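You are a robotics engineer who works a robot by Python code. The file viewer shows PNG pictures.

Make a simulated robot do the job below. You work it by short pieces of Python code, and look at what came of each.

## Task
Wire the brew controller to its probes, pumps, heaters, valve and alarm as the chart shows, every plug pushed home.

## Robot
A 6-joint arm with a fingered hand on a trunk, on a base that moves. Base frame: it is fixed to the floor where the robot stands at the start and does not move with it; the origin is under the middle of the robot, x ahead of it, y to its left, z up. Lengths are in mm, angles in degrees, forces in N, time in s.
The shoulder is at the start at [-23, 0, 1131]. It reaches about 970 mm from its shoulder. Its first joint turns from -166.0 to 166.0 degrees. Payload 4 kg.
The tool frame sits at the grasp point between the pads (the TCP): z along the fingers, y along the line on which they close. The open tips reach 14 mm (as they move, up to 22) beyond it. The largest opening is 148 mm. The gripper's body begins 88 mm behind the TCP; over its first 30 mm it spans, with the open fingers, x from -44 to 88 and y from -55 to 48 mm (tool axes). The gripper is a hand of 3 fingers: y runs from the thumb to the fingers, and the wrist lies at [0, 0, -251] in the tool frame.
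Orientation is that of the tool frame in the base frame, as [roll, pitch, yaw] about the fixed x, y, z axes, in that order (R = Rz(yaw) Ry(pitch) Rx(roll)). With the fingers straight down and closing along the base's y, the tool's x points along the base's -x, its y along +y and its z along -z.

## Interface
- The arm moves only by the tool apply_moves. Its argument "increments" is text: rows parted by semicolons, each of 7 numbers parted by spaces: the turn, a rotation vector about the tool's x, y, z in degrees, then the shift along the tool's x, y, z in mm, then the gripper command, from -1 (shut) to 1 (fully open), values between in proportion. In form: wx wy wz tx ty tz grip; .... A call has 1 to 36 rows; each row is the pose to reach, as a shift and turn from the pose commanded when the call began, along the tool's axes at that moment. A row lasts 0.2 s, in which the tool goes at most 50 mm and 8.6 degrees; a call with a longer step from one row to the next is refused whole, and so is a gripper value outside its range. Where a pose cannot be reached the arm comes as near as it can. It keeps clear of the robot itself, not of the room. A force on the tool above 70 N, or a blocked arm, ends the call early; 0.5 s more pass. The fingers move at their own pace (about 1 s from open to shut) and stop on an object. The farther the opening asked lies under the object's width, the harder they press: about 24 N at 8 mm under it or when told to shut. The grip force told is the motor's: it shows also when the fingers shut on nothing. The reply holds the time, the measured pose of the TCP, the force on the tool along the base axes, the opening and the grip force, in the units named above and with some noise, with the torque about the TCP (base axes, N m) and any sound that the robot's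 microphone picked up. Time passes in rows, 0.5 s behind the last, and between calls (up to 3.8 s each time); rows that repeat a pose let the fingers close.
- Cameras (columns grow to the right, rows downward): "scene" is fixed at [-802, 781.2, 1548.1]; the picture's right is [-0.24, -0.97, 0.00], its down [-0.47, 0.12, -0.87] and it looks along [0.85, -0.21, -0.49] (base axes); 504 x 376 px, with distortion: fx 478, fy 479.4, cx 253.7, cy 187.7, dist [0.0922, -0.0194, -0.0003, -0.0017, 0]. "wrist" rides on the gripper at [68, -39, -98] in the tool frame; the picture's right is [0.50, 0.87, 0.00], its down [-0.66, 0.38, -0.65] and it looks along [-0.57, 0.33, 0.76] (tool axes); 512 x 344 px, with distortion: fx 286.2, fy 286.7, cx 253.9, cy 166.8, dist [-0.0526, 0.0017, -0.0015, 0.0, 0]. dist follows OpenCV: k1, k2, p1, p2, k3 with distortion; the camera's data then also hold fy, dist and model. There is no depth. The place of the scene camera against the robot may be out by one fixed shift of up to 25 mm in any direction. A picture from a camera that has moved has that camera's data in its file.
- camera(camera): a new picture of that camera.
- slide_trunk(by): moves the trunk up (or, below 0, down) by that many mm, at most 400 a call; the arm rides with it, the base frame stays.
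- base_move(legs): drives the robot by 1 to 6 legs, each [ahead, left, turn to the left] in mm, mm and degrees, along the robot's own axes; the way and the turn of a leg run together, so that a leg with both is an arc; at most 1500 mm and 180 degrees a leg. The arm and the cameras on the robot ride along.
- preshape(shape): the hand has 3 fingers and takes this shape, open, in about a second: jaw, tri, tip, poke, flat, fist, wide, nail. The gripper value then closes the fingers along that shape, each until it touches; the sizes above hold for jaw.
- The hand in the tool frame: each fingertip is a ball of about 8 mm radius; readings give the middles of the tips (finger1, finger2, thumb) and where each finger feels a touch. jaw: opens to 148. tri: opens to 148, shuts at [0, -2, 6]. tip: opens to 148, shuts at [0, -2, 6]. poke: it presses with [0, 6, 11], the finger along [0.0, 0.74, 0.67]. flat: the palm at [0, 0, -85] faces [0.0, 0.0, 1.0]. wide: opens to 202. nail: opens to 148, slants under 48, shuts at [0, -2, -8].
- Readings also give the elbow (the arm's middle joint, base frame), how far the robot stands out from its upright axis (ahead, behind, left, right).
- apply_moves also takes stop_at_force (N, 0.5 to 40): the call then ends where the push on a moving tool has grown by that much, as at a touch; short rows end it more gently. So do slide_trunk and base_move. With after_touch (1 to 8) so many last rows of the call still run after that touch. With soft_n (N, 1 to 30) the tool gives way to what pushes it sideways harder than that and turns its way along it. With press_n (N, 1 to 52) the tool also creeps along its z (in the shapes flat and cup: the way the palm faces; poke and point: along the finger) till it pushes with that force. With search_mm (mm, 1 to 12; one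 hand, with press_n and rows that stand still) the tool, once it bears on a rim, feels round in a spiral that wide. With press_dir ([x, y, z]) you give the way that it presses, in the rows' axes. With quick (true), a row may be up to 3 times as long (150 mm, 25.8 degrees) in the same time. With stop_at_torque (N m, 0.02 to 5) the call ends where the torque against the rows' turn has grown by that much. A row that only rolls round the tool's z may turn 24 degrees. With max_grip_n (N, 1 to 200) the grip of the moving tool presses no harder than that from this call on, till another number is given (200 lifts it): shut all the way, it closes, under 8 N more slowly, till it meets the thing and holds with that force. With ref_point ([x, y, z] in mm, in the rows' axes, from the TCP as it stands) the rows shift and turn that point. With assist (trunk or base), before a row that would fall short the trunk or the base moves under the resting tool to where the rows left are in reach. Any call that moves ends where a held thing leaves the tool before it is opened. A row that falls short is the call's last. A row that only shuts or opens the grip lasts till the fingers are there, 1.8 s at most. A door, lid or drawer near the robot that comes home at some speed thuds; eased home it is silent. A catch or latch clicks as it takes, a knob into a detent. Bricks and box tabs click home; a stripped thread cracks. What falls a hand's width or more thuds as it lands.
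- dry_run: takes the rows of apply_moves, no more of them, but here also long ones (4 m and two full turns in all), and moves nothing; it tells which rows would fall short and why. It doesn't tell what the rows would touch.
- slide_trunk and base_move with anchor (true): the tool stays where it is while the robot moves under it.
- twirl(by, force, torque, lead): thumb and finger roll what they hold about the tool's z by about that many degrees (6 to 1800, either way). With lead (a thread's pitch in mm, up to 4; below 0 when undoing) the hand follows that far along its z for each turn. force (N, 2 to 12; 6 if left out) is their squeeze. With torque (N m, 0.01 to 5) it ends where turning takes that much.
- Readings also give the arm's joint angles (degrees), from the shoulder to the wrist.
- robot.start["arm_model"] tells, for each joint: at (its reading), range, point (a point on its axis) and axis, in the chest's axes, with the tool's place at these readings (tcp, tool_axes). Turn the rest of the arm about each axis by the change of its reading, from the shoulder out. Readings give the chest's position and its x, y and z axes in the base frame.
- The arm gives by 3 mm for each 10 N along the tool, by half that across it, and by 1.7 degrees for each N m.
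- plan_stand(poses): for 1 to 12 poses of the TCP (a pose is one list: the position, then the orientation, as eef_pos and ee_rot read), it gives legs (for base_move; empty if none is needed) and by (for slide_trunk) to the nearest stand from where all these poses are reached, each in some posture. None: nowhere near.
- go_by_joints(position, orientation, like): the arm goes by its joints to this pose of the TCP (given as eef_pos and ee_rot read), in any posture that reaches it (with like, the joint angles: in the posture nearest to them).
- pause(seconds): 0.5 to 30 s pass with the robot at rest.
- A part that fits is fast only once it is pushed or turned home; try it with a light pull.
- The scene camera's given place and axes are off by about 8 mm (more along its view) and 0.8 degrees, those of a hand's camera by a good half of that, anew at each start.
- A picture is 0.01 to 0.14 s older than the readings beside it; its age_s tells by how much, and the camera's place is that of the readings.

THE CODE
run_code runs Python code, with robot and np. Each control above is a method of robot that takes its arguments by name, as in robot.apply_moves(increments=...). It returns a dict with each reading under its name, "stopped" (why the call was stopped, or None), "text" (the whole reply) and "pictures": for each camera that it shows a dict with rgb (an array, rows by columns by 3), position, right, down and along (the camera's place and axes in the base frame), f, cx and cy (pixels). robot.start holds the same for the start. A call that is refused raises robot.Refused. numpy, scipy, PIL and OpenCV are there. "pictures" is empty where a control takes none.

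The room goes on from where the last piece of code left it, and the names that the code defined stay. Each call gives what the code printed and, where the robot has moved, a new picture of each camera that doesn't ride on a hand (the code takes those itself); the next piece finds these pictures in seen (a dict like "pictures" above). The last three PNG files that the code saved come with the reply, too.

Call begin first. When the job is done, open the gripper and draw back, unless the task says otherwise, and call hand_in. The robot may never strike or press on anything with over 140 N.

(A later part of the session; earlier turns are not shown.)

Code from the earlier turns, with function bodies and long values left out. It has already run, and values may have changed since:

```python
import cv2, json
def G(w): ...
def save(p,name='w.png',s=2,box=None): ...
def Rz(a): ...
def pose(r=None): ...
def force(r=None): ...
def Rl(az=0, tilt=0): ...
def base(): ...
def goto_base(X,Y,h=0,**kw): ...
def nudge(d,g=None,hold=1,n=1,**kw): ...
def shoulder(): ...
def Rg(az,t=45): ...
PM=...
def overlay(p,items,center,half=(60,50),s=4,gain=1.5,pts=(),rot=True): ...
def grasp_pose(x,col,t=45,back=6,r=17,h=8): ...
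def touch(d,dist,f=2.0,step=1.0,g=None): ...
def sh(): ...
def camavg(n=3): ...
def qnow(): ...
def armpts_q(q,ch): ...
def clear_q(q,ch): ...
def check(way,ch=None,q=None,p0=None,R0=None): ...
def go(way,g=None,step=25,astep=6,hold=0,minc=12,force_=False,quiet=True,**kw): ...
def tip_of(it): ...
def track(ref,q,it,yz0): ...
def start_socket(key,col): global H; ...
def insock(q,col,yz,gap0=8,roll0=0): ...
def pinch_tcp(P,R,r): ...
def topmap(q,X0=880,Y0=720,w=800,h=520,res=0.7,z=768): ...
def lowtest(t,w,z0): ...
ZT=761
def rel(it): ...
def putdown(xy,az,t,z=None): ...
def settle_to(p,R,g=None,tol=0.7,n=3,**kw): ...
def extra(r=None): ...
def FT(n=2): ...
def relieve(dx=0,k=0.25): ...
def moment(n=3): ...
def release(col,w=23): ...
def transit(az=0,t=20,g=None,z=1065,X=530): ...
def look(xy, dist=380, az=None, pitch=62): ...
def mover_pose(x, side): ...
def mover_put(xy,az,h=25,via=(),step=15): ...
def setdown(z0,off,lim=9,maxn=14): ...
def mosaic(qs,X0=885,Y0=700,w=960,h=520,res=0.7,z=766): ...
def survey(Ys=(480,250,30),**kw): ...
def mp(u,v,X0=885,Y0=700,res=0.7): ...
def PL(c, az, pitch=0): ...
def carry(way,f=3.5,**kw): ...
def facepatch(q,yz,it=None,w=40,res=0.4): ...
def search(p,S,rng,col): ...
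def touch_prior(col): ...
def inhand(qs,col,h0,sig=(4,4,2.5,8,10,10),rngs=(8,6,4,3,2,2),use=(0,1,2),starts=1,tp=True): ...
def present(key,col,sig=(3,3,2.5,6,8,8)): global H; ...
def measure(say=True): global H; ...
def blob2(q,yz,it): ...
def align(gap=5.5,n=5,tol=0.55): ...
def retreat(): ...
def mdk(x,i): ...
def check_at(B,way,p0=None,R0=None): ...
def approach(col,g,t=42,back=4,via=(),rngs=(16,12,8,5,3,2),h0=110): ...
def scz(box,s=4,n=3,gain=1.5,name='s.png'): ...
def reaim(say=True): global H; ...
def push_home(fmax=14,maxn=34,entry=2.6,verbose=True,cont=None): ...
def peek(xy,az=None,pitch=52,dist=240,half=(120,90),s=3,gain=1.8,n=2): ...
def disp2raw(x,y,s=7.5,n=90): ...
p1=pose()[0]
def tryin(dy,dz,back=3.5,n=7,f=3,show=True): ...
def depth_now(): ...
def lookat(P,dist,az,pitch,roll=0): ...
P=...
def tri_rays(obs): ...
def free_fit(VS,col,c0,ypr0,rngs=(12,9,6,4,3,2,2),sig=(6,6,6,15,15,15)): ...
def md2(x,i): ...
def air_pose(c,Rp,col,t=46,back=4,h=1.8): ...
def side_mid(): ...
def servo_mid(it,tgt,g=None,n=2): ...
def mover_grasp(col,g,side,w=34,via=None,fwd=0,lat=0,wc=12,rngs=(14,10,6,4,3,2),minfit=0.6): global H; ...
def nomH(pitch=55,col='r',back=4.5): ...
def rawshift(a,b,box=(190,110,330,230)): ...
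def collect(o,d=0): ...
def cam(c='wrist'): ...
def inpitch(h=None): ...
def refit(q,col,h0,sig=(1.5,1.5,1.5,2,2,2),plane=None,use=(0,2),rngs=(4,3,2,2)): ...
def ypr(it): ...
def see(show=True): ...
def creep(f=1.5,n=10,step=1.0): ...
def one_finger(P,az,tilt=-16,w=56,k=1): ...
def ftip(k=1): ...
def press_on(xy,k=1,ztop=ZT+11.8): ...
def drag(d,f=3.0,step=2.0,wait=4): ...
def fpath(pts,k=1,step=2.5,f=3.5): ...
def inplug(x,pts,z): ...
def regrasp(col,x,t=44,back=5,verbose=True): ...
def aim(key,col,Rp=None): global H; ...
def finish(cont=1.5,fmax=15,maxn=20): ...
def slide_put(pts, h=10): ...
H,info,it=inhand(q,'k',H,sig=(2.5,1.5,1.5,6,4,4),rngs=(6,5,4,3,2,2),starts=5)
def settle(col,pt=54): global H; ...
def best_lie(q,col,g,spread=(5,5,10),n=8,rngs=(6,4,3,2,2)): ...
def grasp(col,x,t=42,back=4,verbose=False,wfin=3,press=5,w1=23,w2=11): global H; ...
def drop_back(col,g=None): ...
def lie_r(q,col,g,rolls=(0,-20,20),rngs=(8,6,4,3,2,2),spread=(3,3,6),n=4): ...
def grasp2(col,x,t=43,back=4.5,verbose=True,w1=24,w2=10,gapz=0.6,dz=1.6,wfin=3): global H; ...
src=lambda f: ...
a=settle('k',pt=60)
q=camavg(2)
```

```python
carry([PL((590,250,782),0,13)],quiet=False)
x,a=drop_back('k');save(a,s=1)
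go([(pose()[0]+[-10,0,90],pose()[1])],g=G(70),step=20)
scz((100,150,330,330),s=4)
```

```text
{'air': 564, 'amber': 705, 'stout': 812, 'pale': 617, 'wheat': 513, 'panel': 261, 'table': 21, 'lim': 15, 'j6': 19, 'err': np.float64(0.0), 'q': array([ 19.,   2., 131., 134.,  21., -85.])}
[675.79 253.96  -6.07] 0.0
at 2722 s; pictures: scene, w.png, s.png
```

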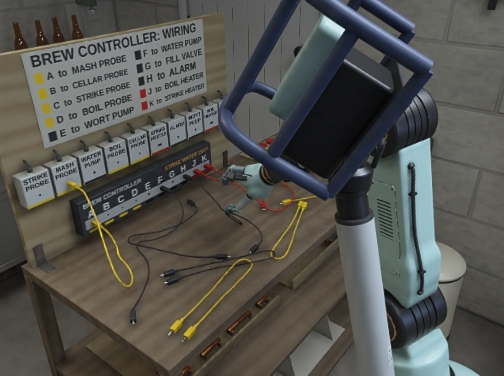

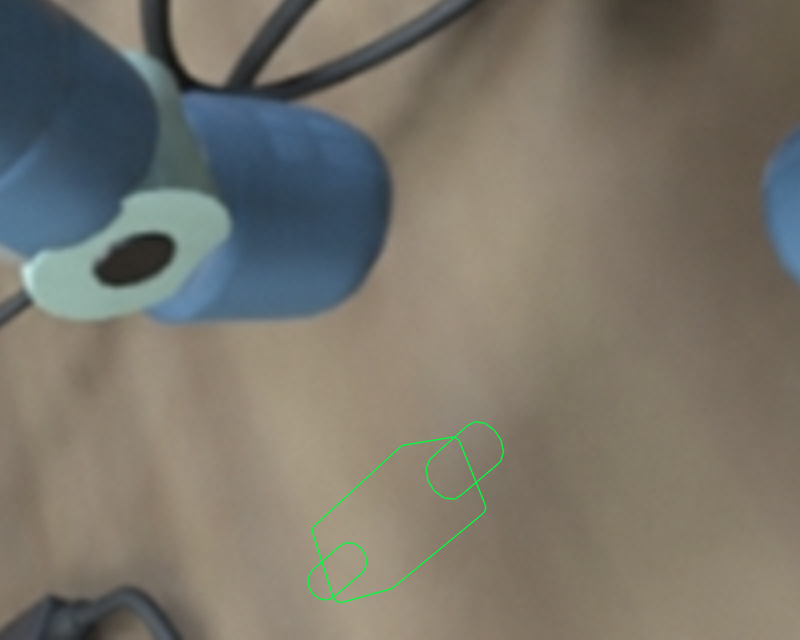

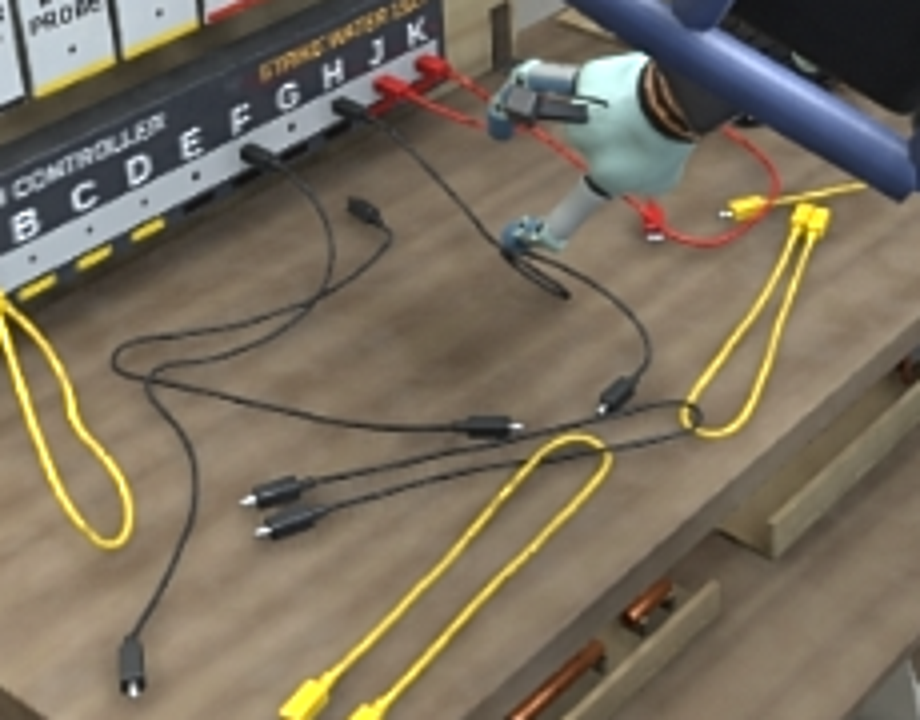

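```python
b=base();go([((560,300,1050),Rg(20,15))],g=1,step=35)
goto_base(40,300);qs=survey(Ys=(520,300,80))
```

```text
base [ 40.59 302.54   0.15]
at 2733 s; pictures: scene, o.png
```

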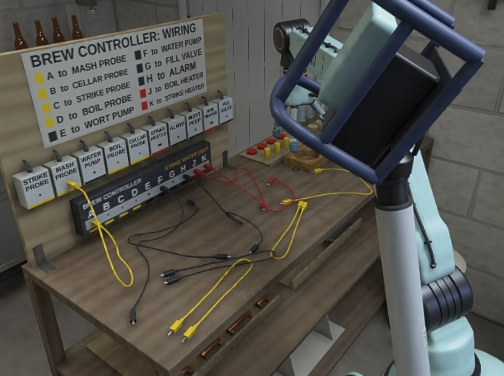

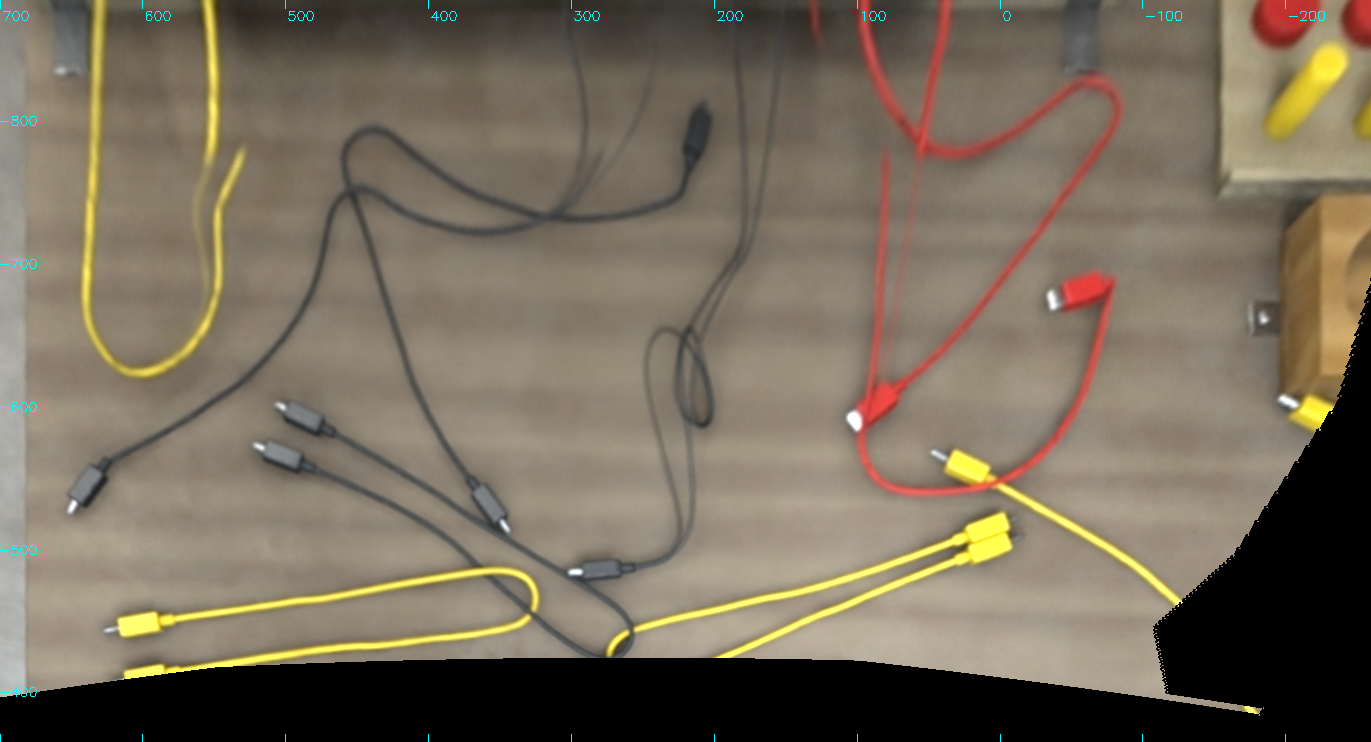

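```python
for B in [(100,400),(100,450),(110,100),(80,420)]:
  for az in (0,-20,-40):
    try:
        way=[(one_finger((755,246,769+h),az,tilt=-13)) for h in (80,0)]+[one_finger((650,295,769),az,tilt=-13)]
        w=check_at(B,way);print(B,az,{k:w[k] for k in ('panel','table','lim','j6','err')})
    except Exception as e: print(B,az,e)
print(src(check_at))
```

```text
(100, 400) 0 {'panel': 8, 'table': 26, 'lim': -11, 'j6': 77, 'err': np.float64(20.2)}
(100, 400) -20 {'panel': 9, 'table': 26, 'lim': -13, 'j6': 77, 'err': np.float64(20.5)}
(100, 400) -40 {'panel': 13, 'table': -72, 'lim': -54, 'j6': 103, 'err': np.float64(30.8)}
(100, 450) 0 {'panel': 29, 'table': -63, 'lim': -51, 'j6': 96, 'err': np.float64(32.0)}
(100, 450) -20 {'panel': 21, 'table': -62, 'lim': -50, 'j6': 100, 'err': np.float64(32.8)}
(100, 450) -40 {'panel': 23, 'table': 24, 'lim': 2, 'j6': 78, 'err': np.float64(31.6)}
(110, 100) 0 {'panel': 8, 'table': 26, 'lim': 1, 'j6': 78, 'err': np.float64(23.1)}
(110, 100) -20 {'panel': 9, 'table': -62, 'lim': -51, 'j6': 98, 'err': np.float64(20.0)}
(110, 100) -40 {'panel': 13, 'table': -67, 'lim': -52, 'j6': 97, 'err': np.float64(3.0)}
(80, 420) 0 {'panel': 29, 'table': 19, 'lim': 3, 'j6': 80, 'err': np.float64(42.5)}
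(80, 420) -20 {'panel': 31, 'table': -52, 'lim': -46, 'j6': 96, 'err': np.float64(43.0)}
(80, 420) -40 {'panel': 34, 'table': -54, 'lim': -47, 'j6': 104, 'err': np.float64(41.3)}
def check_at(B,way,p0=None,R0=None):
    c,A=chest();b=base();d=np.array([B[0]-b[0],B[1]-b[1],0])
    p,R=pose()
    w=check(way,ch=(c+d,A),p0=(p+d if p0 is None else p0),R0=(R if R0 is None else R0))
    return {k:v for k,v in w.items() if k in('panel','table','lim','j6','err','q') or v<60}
at 2733 s; pictures: none, as the robot has not moved
```

```python
for B in [(112,300),(112,150),(112,60),(112,400)]:
  for az in (-55,-70,-85):
    try:
        way=[(one_finger((755,246,769+h),az,tilt=-16)) for h in (80,0)]+[one_finger((650,295,769),az,tilt=-16)]
        w=check_at(B,way);print(B,az,{k:w[k] for k in ('panel','table','lim','j6','err')})
    except Exception as e: print(B,az,e)
print(pose(),shoulder(),qnow())
```

```text
(112, 300) -55 {'panel': 9, 'table': 28, 'lim': 8, 'j6': 72, 'err': np.float64(0.1)}
(112, 300) -70 {'panel': 18, 'table': 28, 'lim': 10, 'j6': 68, 'err': np.float64(0.1)}
(112, 300) -85 {'panel': 26, 'table': 28, 'lim': 10, 'j6': 63, 'err': np.float64(0.0)}
(112, 150) -55 {'panel': 9, 'table': 28, 'lim': 10, 'j6': 69, 'err': np.float64(0.1)}
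(112, 150) -70 {'panel': 18, 'table': 28, 'lim': 10, 'j6': 64, 'err': np.float64(0.0)}
(112, 150) -85 {'panel': 26, 'table': 28, 'lim': 10, 'j6': 59, 'err': np.float64(0.0)}
(112, 60) -55 {'panel': 9, 'table': -60, 'lim': -49, 'j6': 97, 'err': np.float64(21.9)}
(112, 60) -70 {'panel': 18, 'table': 28, 'lim': 10, 'j6': 65, 'err': np.float64(0.6)}
(112, 60) -85 {'panel': 26, 'table': 28, 'lim': 10, 'j6': 59, 'err': np.float64(0.0)}
(112, 400) -55 {'panel': 10, 'table': 28, 'lim': 0, 'j6': 76, 'err': np.float64(29.0)}
(112, 400) -70 {'panel': 18, 'table': -81, 'lim': -58, 'j6': 104, 'err': np.float64(16.7)}
(112, 400) -85 {'panel': 26, 'table': 28, 'lim': 9, 'j6': 68, 'err': np.float64(0.2)}
(array([ 466.09,  111.3 , 1040.3 ]), array([[-0.8 ,  0.59, -0.14],
       [ 0.59,  0.8 ,  0.01],
       [ 0.12, -0.07, -0.99]])) [ 26.41 299.36 875.56] [ 28.1   9.2  61.3   3.6 104.7 -80.7]
at 2733 s; pictures: none, as the robot has not moved
```

```python
go([((560,280,1050),Rl(-20,-8))],g=G(56),step=35)
goto_base(110,260)
P=np.array([755,250,769.]);p1,R1=one_finger(P,-75)
go([(p1+[-90,0,150],R1),(p1+[-10,0,70],R1),(p1+[0,0,30],R1)],g=G(56),step=20,hold=3,quiet=False,stop_at_force=3)
q=camavg(2);print(ftip());save(overlay(q,[],q['tcp'],(256,172),2,gain=1.8,pts=[np.r_[P[:2],763],(790,211,767),(735,260,763)]),s=1)
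```

```text
Traceback (most recent call last):
  File "code271", line 1, in <module>
    go([((560,280,1050),Rl(-20,-8))],g=G(56),step=35)
    ~~^^^^^^^^^^^^^^^^^^^^^^^^^^^^^^^^^^^^^^^^^^^^^^^
  File "code66", line 31, in go
    if (bad or not t.startswith('every row')) and not force_: raise RuntimeError(str((w,t)))
                                                              ^^^^^^^^^^^^^^^^^^^^^^^^^^^^^^
RuntimeError: ({'air': 469, 'amber': 615, 'stout': 723, 'pale': 524, 'wheat': 426, 'panel': 192, 'table': 286, 'lim': 0, 'j6': 105, 'err': np.float64(0.0), 'q': array([  4.,  22.,  37.,   3., 115., -43.])}, 'every row is in reach')
at 2733 s; pictures: scene
```

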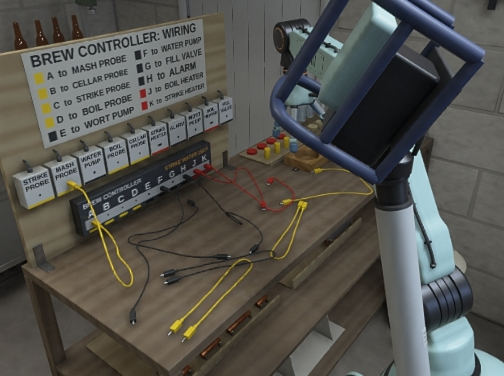

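```python
go([((500,270,990),Rl(-30,0))],g=G(56),step=35)
goto_base(110,260)
P=np.array([755,250,769.]);p1,R1=one_finger(P,-75)
go([(p1+[-110,0,120],R1),(p1+[-10,0,60],R1),(p1+[0,0,30],R1)],g=G(56),step=20,hold=3,quiet=False,stop_at_force=3)
q=camavg(2);print(ftip());save(overlay(q,[],q['tcp'],(256,172),2,gain=1.8,pts=[np.r_[P[:2],763],(790,211,767),(735,260,763)]),s=1)
```

```text
base [111.68 258.49  -0.05]
{'air': 536, 'amber': 684, 'stout': 790, 'pale': 597, 'wheat': 498, 'panel': 21, 'table': 58, 'lim': 26, 'j6': 83, 'err': np.float64(0.2), 'q': array([ 4., 39., 46., 16., 87.,  9.])}
[755.38 251.44 798.17]
at 2748 s; pictures: scene, w.png
```

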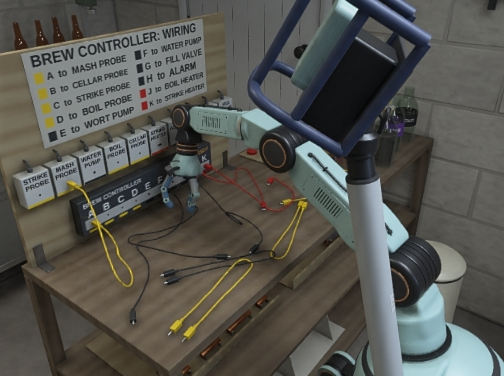

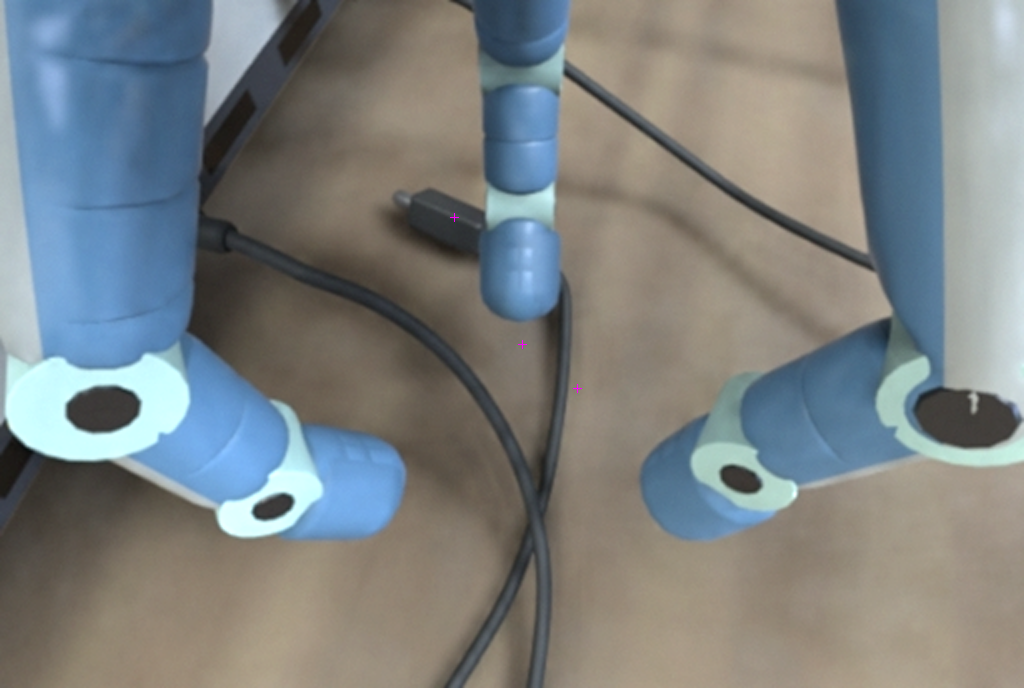

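```python
nudge([1,-1,-20],n=4,hold=1,stop_at_force=3);print(touch([0,0,-1],14,1.5),ftip(),force());nudge([0,0,0.7],hold=2);z=ftip()[2];print(z,force())
r=fpath([(730,252,z),(700,258,z)],step=3);print(r['stopped'],ftip(),force())
q=camavg(2);save(overlay(q,[],q['tcp'],(256,172),2,gain=1.8),s=1)
```

```text
True [756.11 250.71 767.75] [0.14 0.02 1.5 ]
769.5451620460354 [0.2  0.09 0.86]
None [699.84 260.71 768.4 ] [-0.2 -0.1  0.4]
at 2757 s; pictures: scene, w.png
```

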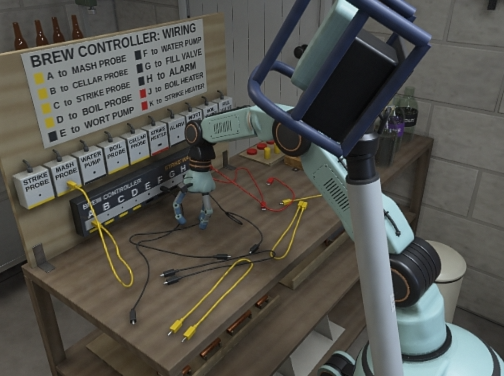

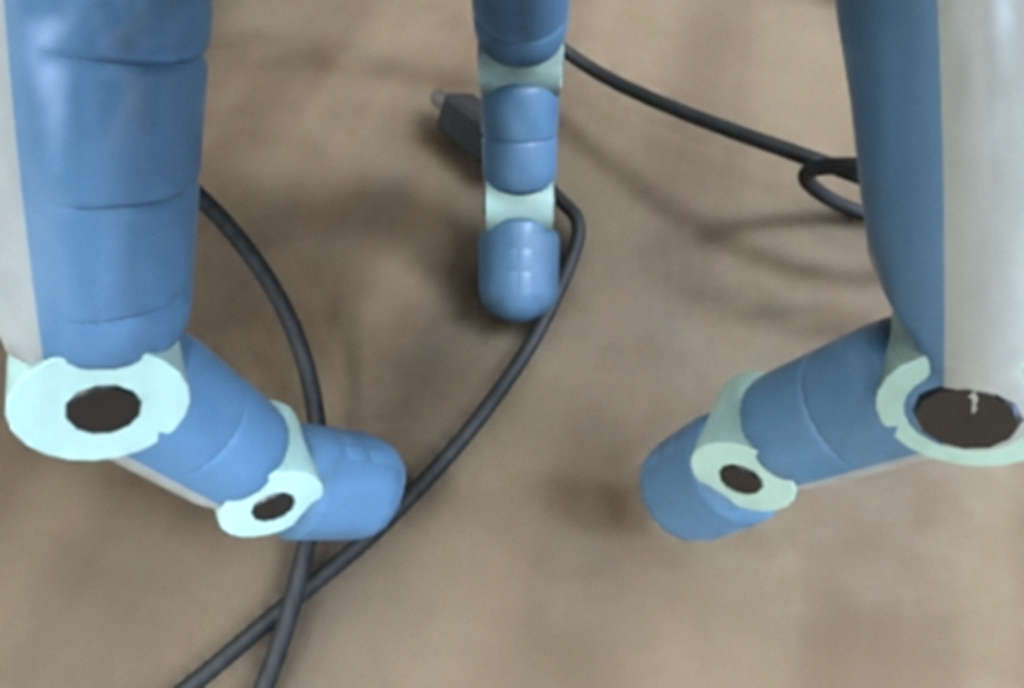

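```python
r=fpath([(680,280,z),(655,320,z)],step=3);print(r['stopped'],ftip(),force())
q=camavg(2);a=overlay(q,[],q['tcp'],(256,172),2,gain=1.8);save(a,s=1)
```

```text
None [655.2  317.81 770.25] [-0.77  0.47  0.4 ]
at 2763 s; pictures: scene, w.png
```

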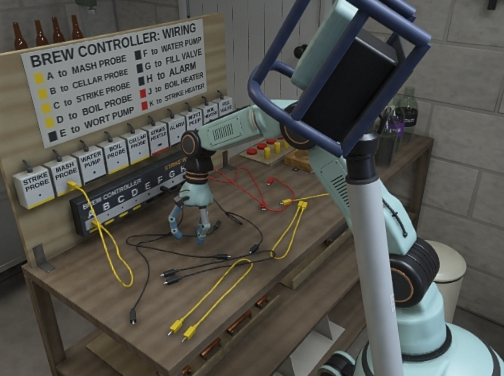

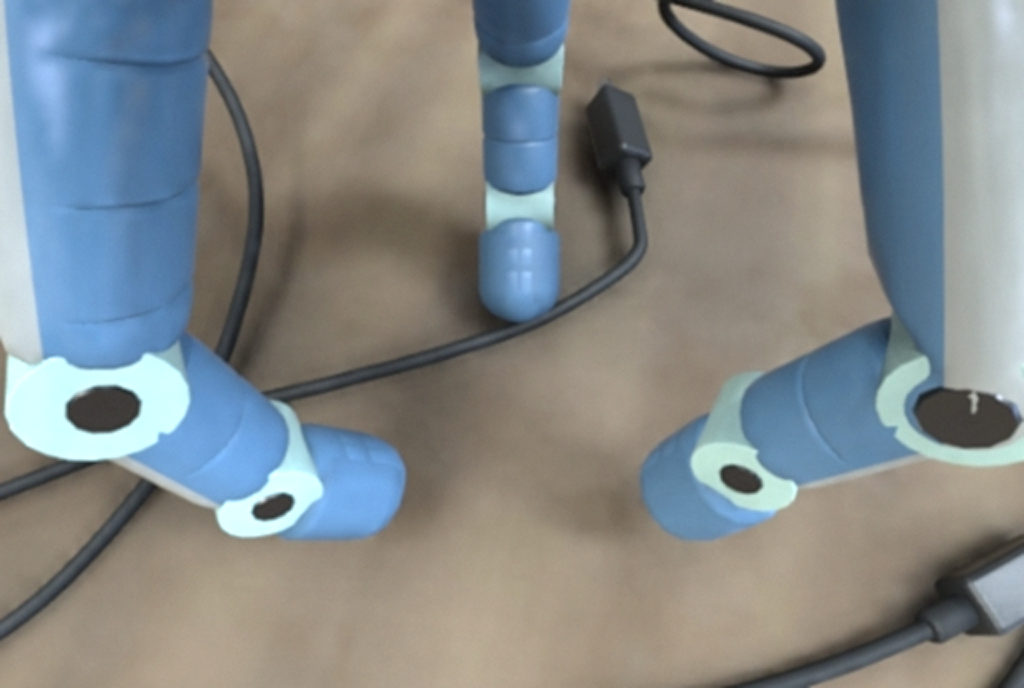

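```python
nudge([4,0,0],hold=0);nudge([0,0,60],n=4,hold=2)
go([((520,330,1000),Rl(0,-5))],g=1,step=35,hold=3);q=camavg(2)
save(mosaic([q],X0=885,Y0=620,w=620,h=480,res=0.5),'o.png',1)
```

```text
at 2768 s; pictures: scene, o.png
```

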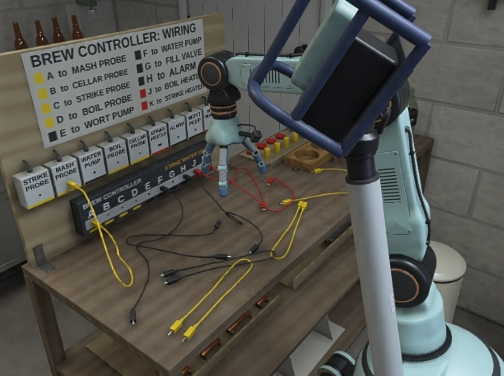

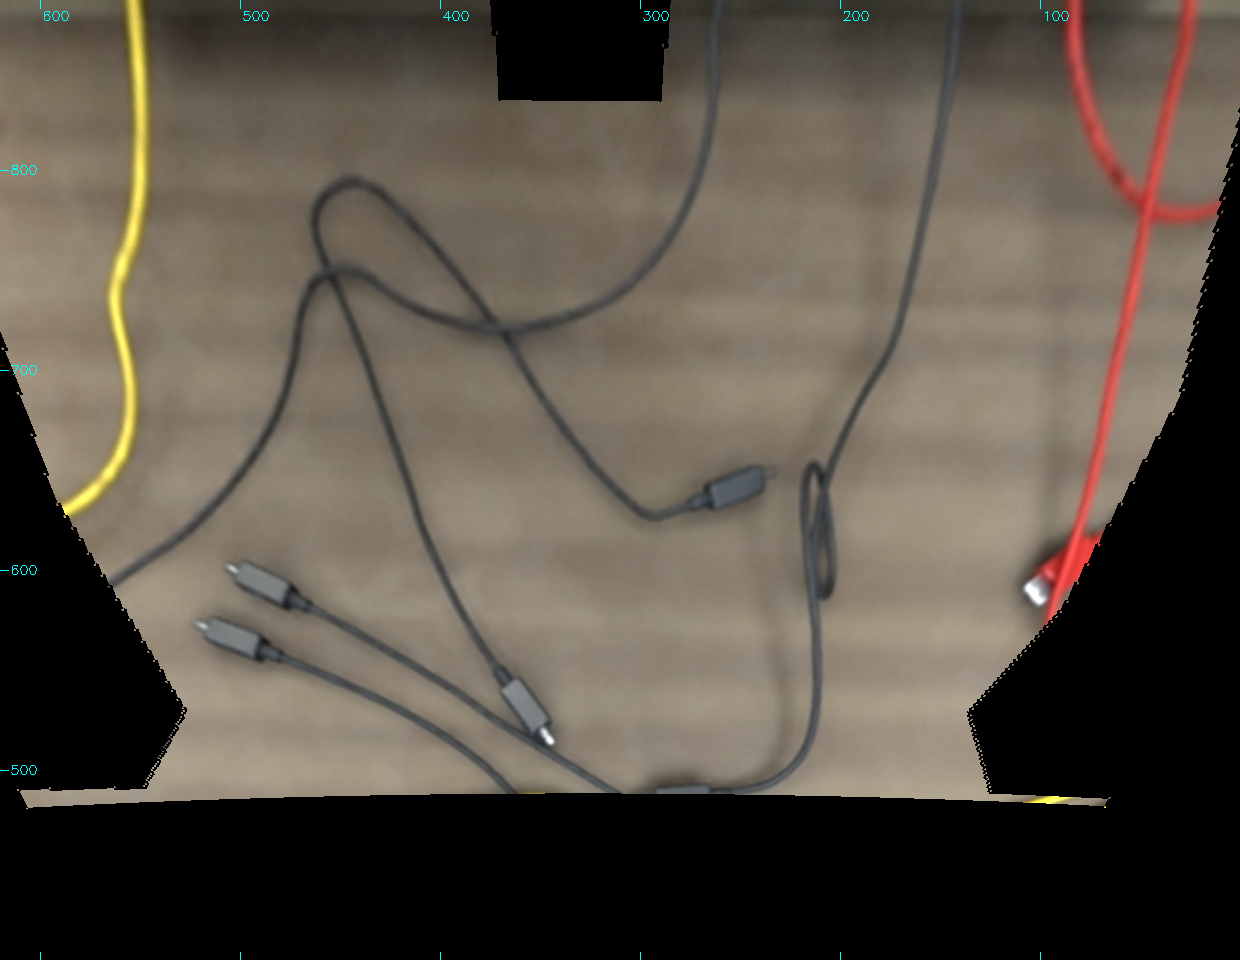

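```python
g=(641,252,-72)
pg,R=grasp_pose(g,'k',43,4.5,r=17,h=9)
for B in [(60,430),(80,480),(80,530),(100,450),(40,480)]:
    w=check_at(B,[((B[0]+480,B[1]-100,1000),Rg(-30,25)),(pg+[0,0,100],R),(pg,R)]);print(B,w)
```

```text
(60, 430) {'panel': 134, 'table': 11, 'lim': 2, 'j6': 50, 'err': np.float64(0.3), 'q': array([  1.,  22.,  94., -57.,  50., 169.])}
(80, 480) {'panel': 134, 'table': 11, 'lim': 4, 'j6': 44, 'err': np.float64(0.3), 'q': array([  7.,  20.,  98., -58.,  45., 167.])}
(80, 530) {'panel': 134, 'table': 11, 'lim': 9, 'j6': 40, 'err': np.float64(0.3), 'q': array([ 13.,  21.,  96., -57.,  41., 163.])}
(100, 450) {'panel': 134, 'table': 11, 'lim': 0, 'j6': 46, 'err': np.float64(0.3), 'q': array([  4.,  17., 103., -60.,  46., 172.])}
(40, 480) {'panel': 134, 'table': 11, 'lim': 9, 'j6': 47, 'err': np.float64(0.3), 'q': array([  6.,  25.,  88., -55.,  48., 163.])}
at 2768 s; pictures: none, as the robot has not moved
```

```python
go([((560,300,1010),Rg(-10,20))],g=G(70),step=35)
goto_base(45,520)
x,a=approach('k',g,t=43,back=4.5,via=[((530,400,980),Rg(-40,30))],h0=100)
q=camavg(3);xr,info,itr=lie_r(q,'k',x,rolls=(0,-25,25));print(xr,info['inl'],info['mad'])
save(np.hstack([a,overlay(q,[itr],itr[1],(72,63),4,gain=1.8)]),s=1)
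```

```text
base [ 44.11 521.07   0.15]
far [641.72 252.45 -67.19] 0.95 0.24
near [641.25 251.41 -67.11] 0.96 0.26
[641.88 252.02 -67.73  36.91] 1.0 0.09
at 2781 s; pictures: scene, w.png
```

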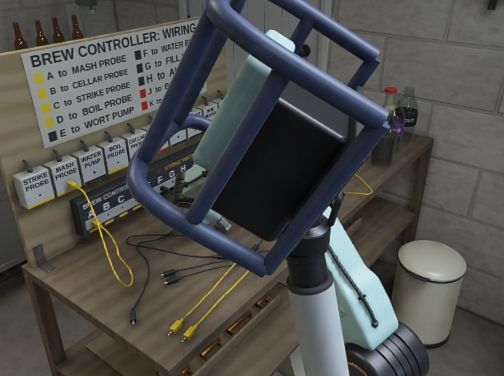

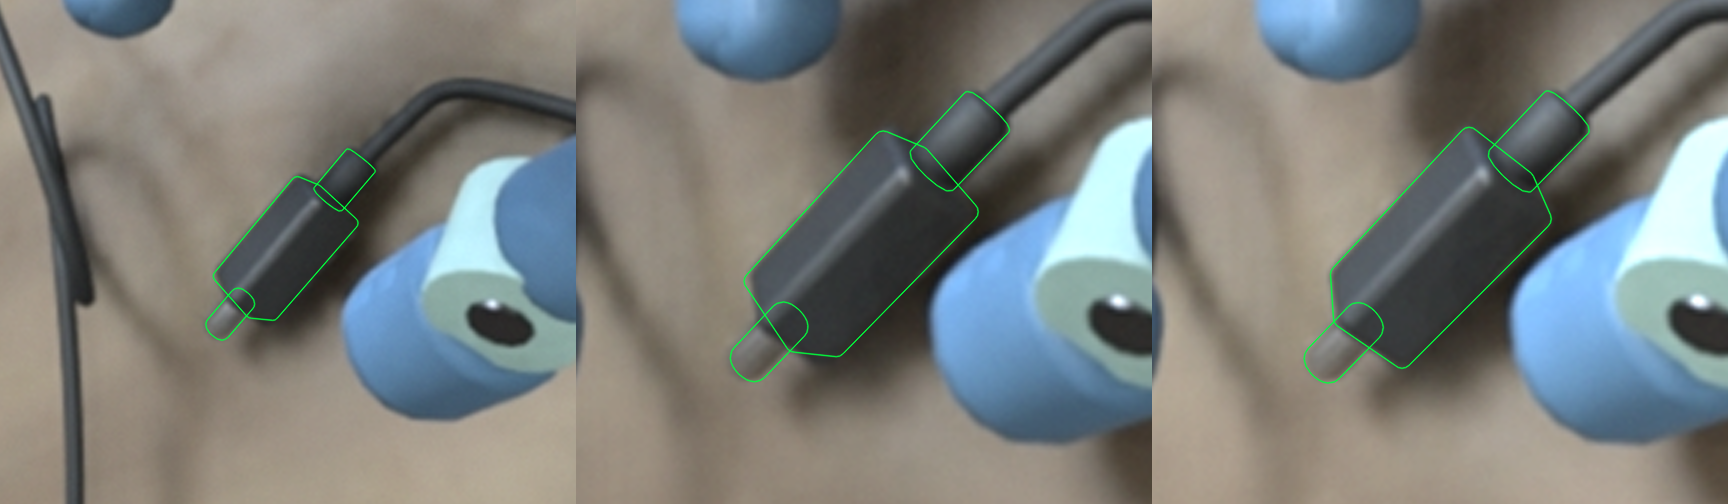

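```python
grasp2('k',xr[:3],back=4.5,w1=27)
q=camavg(2);save(overlay(q,[],q['tcp'],(120,100),4,gain=1.8),s=1)
```

```text
tips [array([14.2, -0.1, 24.9]), array([ -8.5, -18.7,   3.1]), array([-8.9, 18. ,  2.9])] touch [None, None, array([-6. , 17.3, -7.7])] F [-0.5   0.01  0.4 ] w 27.3 0.0
  tips [array([14.2,  0. , 24.9]), array([ -8.5, -18.6,   3.1]), array([-8.8, 18.7,  2.5])] touch [None, None, array([-5.5, 17.5, -7.3])] F [-0.5  -0.02  0.37] w 27.0 0.0
  tips [array([-6. ,  0.8, 16.1]), array([ -2.2, -10.9,  13.2]), array([-7.3, 11.2,  5.4])] touch [None, array([-0.2, -5.4,  9.1]), array([-3.8,  5.6,  5.9])] F [-0.24  0.41  0.77] w 13.2 10.2
  tips [array([-5.3,  1.1, 34. ]), array([ -1.5, -10.6,  31.1]), array([-6.3, 10.4, 24.4])] touch [None, array([ 0.6, -5.5, 26.8]), array([-4.1,  5.4, 24.4])] F [0.11 0.48 0.22] w 13.7 11.5
p [640.41 256.18 798.6 ] F [0.11 0.48 0.22] w 13.7 11.5 [[1.3, -0.3, -2.3], [-4.0, 10.2, 2.4], [-0.4, -12.0, 4.1]] [None, [-2.6, 5.1, 7.0], [-1.5, -6.9, 5.5]] {}
at 2791 s; pictures: scene, w.png
```

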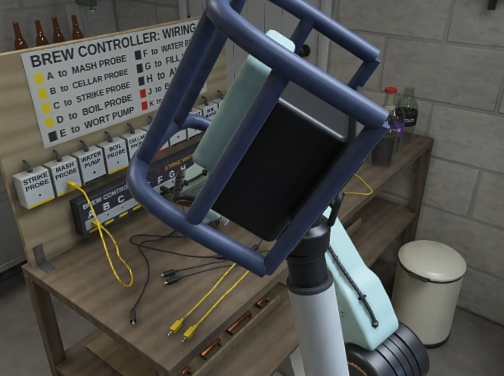

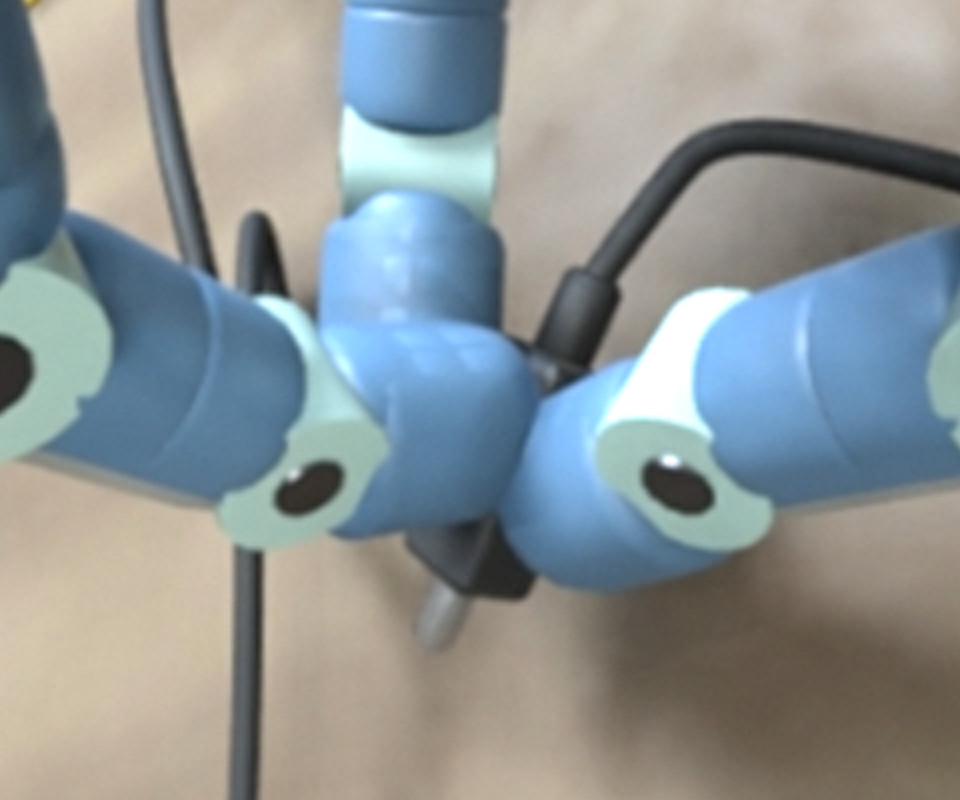

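```python
nudge([0,0,-12],n=4,hold=1,stop_at_force=2);touch([0,0,-1],9,2.0);nudge([0,0,0],g=G(27),hold=3);nudge([0,0,20],n=3,g=G(44),hold=3)
q=camavg(3);xr,info,itr=lie_r(q,'k',xr[:3],rolls=(0,-25,25));print(xr,info['inl'],info['mad'])
save(overlay(q,[itr],itr[1],(100,80),5,gain=1.8),s=1)
```

```text
[642.47 250.25 -57.89  37.16] 1.0 0.04
at 2797 s; pictures: scene, w.png
```

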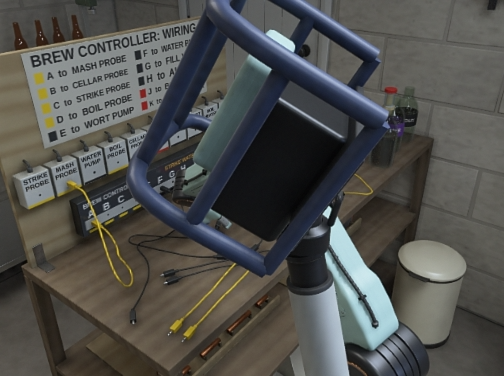

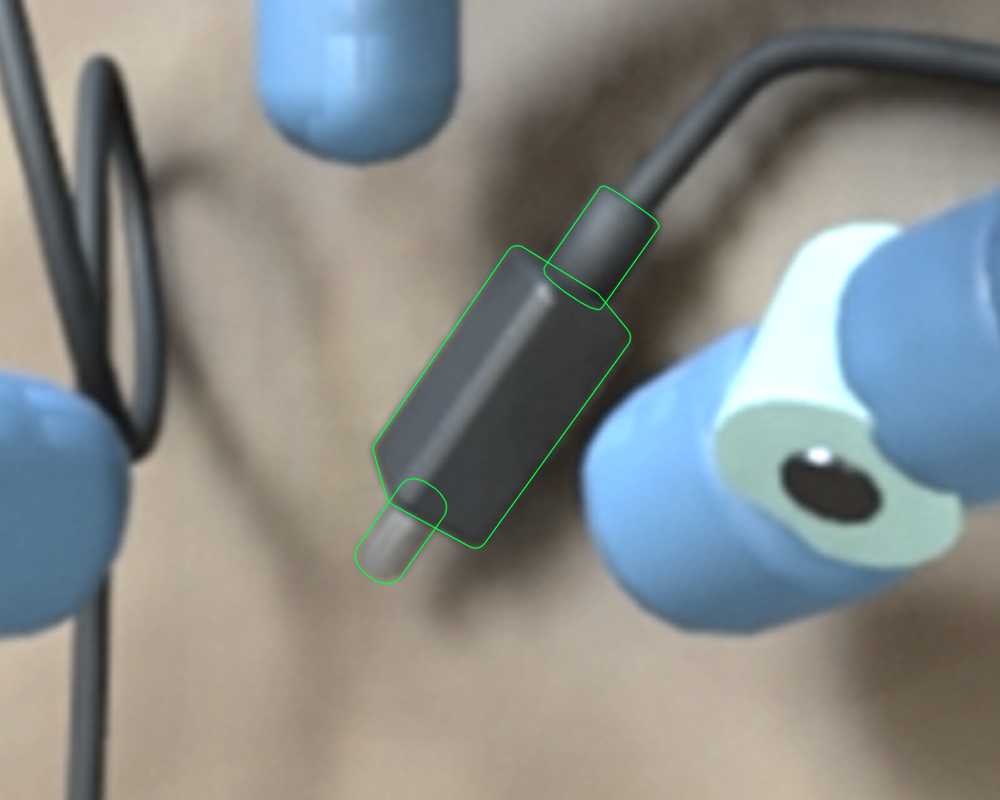

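```python
Rp=Rz(xr[2]);c=np.r_[xr[:2],0]
P=c+Rp@np.array([-3,0,0])+[0,0,761+16+8+6]
r=fpath([P+[0,0,6],P],k=1,step=5);print(ftip(1)-P)
print(touch([0,0,-1],10,1.5),ftip(1),force());rel(itr)
for i in range(5):
    F=force()[2];nudge(Rp@np.array([0,2.0,0])+[0,0,-np.clip((4-F)*0.35,-0.5,1.3)],hold=1);rel(itr)
for i in range(3):
    F=force()[2];nudge([0,0,-np.clip((6-F)*0.3,-0.5,1.3)],hold=1)
rel(itr)
q=camavg(2);a0=overlay(q,[],itr[1],(90,80),4,gain=1.8)
nudge([0,0,14],n=3,hold=2);nudge(Rp@np.array([0,-22,0]),n=2,hold=2)
q=camavg(3);x2,info,it2=lie_r(q,'k',xr[:3]+np.r_[(Rp@[0,5,0])[:2],0],rolls=(0,-25,25));print(x2,info['inl'],info['mad'])
save(np.hstack([a0,overlay(q,[it2],it2[1],(90,80),4,gain=1.8)]),s=1)
```

```text
[-0.39 -0.5   1.1 ]
True [642.48 250.63 786.16] [0.24 0.32 1.6 ]
  tips [array([35.2, 45.1, 25.2]), array([-0.3, 10.5, 13.6]), array([  7.3,  52.1, -17.7])] touch [None, array([3.2, 6.6, 4.9]), None] F [0.24 0.32 1.6 ] w 43.3 0.2
  tips [array([34.3, 45.9, 23.1]), array([-2.6, 11.8, 11.2]), array([  6.5,  53. , -19.8])] touch [None, array([1.8, 9.1, 3.7]), None] F [-0.3  0.1  1.7] w 44.2 0.0
  tips [array([34.1, 47. , 20.6]), array([-2.8, 13. ,  8.7]), array([  6.2,  54.1, -22.2])] touch [None, None, None] F [-0.42 -0.06  0.2 ] w 43.7 0.1
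  tips [array([35.8, 47.3, 18.9]), array([-1.1, 13.3,  7. ]), array([  7.9,  54.3, -24. ])] touch [None, None, None] F [-0.77  0.97  0.1 ] w 44.1 0.1
  tips [array([35.3, 48.9, 17.6]), array([ 0.2, 14.4,  5.1]), array([  7.5,  55.9, -25.3])] touch [None, None, None] F [0.8  0.39 0.3 ] w 44.1 0.1
  tips [array([34. , 50.3, 16. ]), array([-1.1, 15.8,  3.6]), array([  6.1,  57.3, -26.9])] touch [None, array([-0.7, 10.6, -2.7]), None] F [0.01 0.5  2.8 ] w 43.3 0.1
  tips [array([33.8, 51.1, 14.7]), array([-2. , 17.2,  2.7]), array([  5.8,  58. , -28.1])] touch [None, array([-2. , 12. , -3.4]), None] F [-0.43 -0.55  5.9 ] w 43.5 0.0
[648.16 253.35 -59.49 -10.33] 0.83 0.06
at 2809 s; pictures: scene, w.png
```

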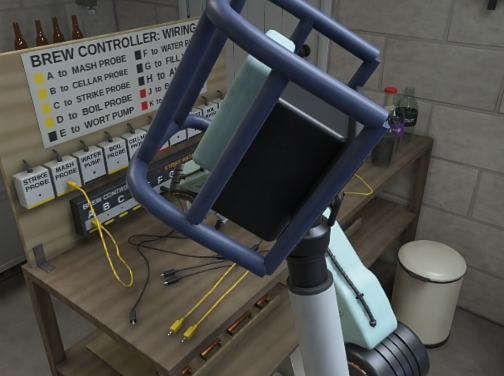

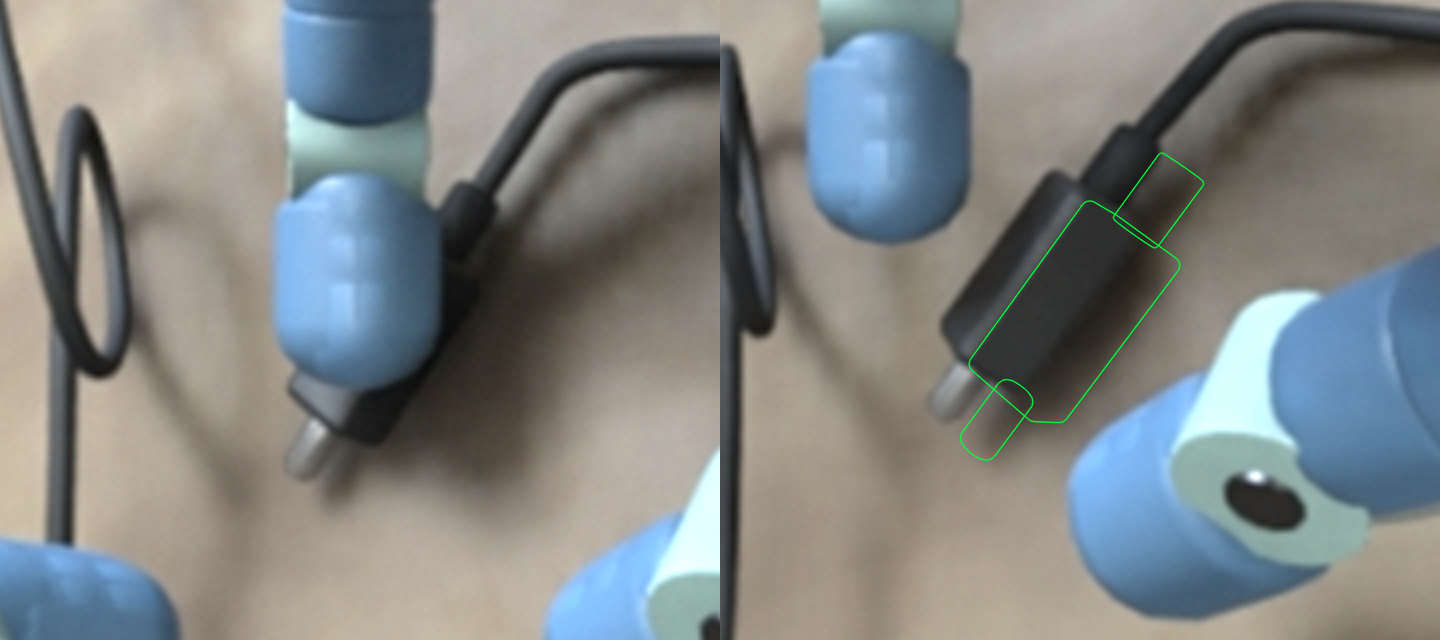

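```python
q=camavg(3);xr,info,itr=lie_r(q,'k',xr[:3],rolls=(37,0));print(xr,info['inl'],info['mad']);a0=overlay(q,[itr],itr[1],(80,80),4,gain=1.8)
def rollflank(col,xr,t=43,back=5.0,w=18):
    # the plug rests on an edge (roll xr[3]); roll it flat with one side tip and end with both tips beside it
    m=PM[col];s=np.sign(xr[3]);k=2 if s>0 else 1;Rp=Rz(xr[2]);c=np.r_[xr[:2],ZT];X=-m['L']/2+back
    r=np.radians(abs(xr[3]));yp=-(m['W']/2*np.cos(r)-m['H']/2*np.sin(r));zt=(m['W']-2.4)*np.sin(r)+(m['H']-2.4)*np.cos(r)+2.4
    W=lambda y,z:c+Rp@np.array([X,s*y,z])
    R=Rg(xr[2],t);go([(pose()[0]+[0,0,3],R)],g=G(w),step=5,astep=3,hold=3)
    fpath([W(-yp,zt+8+9),W(-yp,zt+8+4)],k=k,step=5);nudge((W(-yp,zt+12)-ftip(k))*[1,1,0],hold=2)
    touch([0,0,-1],9,1.2);f0=Rp.T@(ftip(k)-c);print('top',f0.round(1),'expected',-yp,zt+8)
    yl=yp+m['W'];zc=m['H']+0.4
    pts=[W(-yp+3,zt+8-0.4),W(yl-4,zc+8+0.8),W(yl-1.5,zc+8)]+[W(yl-1+9*np.sin(a),zc-1.2+9*np.cos(a)) for a in np.radians([25,50,70,90])]
    r=fpath(pts,k=k,step=1.5,f=4);print(r['stopped'],(Rp.T@(ftip(k)-c)).round(1),force())
    xc=np.r_[(c+Rp@np.array([0,s*(yp+m['W']/2),0]))[:2],xr[2]]
    return xc
xc=rollflank('k',xr);it0=(PM['k'],np.r_[xc[:2],ZT+5.9],Rz(xc[2]));rel(it0)
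q=camavg(2);save(np.hstack([a0,overlay(q,[it0],it0[1],(80,80),4,gain=1.8)]),s=1)
```

```text
[642.08 250.01 -59.71  35.64] 1.0 0.01
top [-8.7  1.3 22.2] expected 1.6416057177965158 23.924453340858427
STOPPED: stopped in row 14: the force on the tool changed by as much as was asked; the commanded pose now lies on the row's line, as far along as the tool got
stopped in row 14: the force on the tool changed by as much as was asked; the commanded pose now lies on the row's line, as far along as the tool got [-8.1 15.7 20.1] [ 1.59 -0.72  4.6 ]
  tips [array([10.2, -5.2, 31.2]), array([ -7.6, -18.1,  14.3]), array([-8.1, 11.1, 14.2])] touch [None, None, array([-5.6, 10.8,  3.7])] F [ 1.59 -0.72  4.6 ] w 17.6 0.1
at 2818 s; pictures: scene, w.png
```

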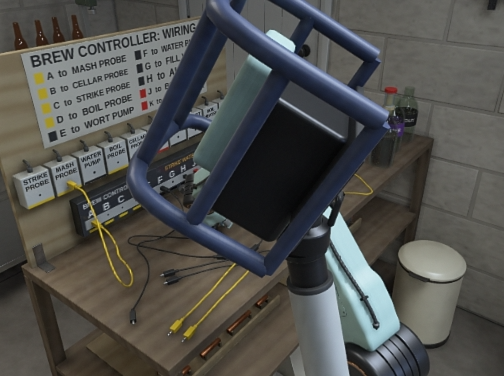

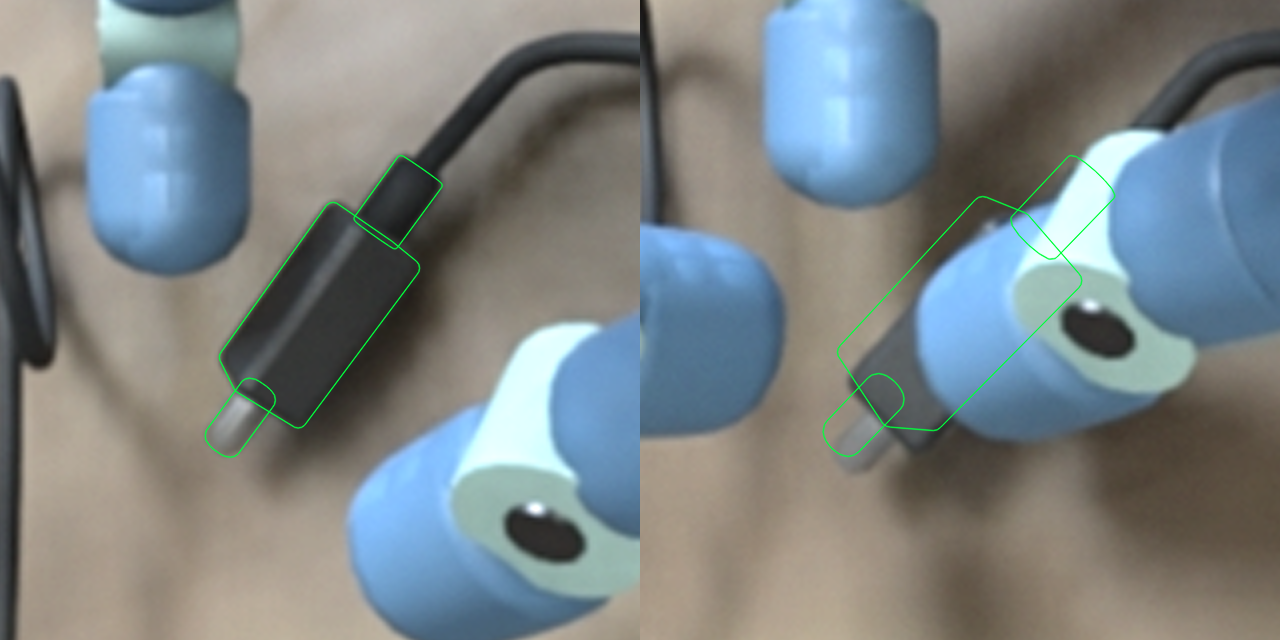

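```python
nudge([0,0,14],n=4,hold=1);nudge([0,0,0],g=G(42),hold=3)
q=camavg(3);xr,info,itr=lie_r(q,'k',xc,rolls=(37,0),spread=(4,4,8),n=6);print(xr,info['inl'],info['mad']);a0=overlay(q,[itr],itr[1],(80,80),4,gain=1.8)
def stage1(col,x,t=43,back=4.5,w1=27,w2=17):
    m=PM[col];dw=(m['W']-12.3)*1.155
    it0=(m,np.array([x[0],x[1],ZT+m['H']/2]),Rz(x[2]))
    pg,R=grasp_pose(x,col,t,back,r=17+dw/2,h=9)
    go([(pg+[0,0,12],R)],g=G(w1+dw),step=4,astep=3,hold=3,stop_at_force=3)
    e=pg-camavg(1)['tcp'];e[2]=0
    if np.linalg.norm(e)>0.8: nudge(e,hold=2)
    touch([0,0,-1],16,2.0);rel(it0)
    nudge([0,0,-1.6],n=2,g=G(w2+dw),hold=3);rel(it0)
    return it0
it0=stage1('k',xr)
q=camavg(2);save(np.hstack([a0,overlay(q,[it0],it0[1],(80,80),4,gain=1.8)]),s=1)
```

```text
[646.24 253.97 -67.64  27.88] 0.79 0.16
  tips [array([13.4,  0.9, 35.7]), array([-10.7, -17.8,  14.1]), array([-11. ,  20.2,  12.6])] touch [None, array([ -6.8, -15.1,   5. ]), None] F [ 0.15 -0.62  2.1 ] w 27.5 0.0
  tips [array([ 9.3,  2.9, 29.7]), array([ -8.1, -10.5,  14.5]), array([-8.2, 16.3, 13.7])] touch [None, array([-4.4, -7.5,  5.5]), None] F [ 0.24 -0.    1.14] w 17.7 0.0
at 2827 s; pictures: scene, w.png
```

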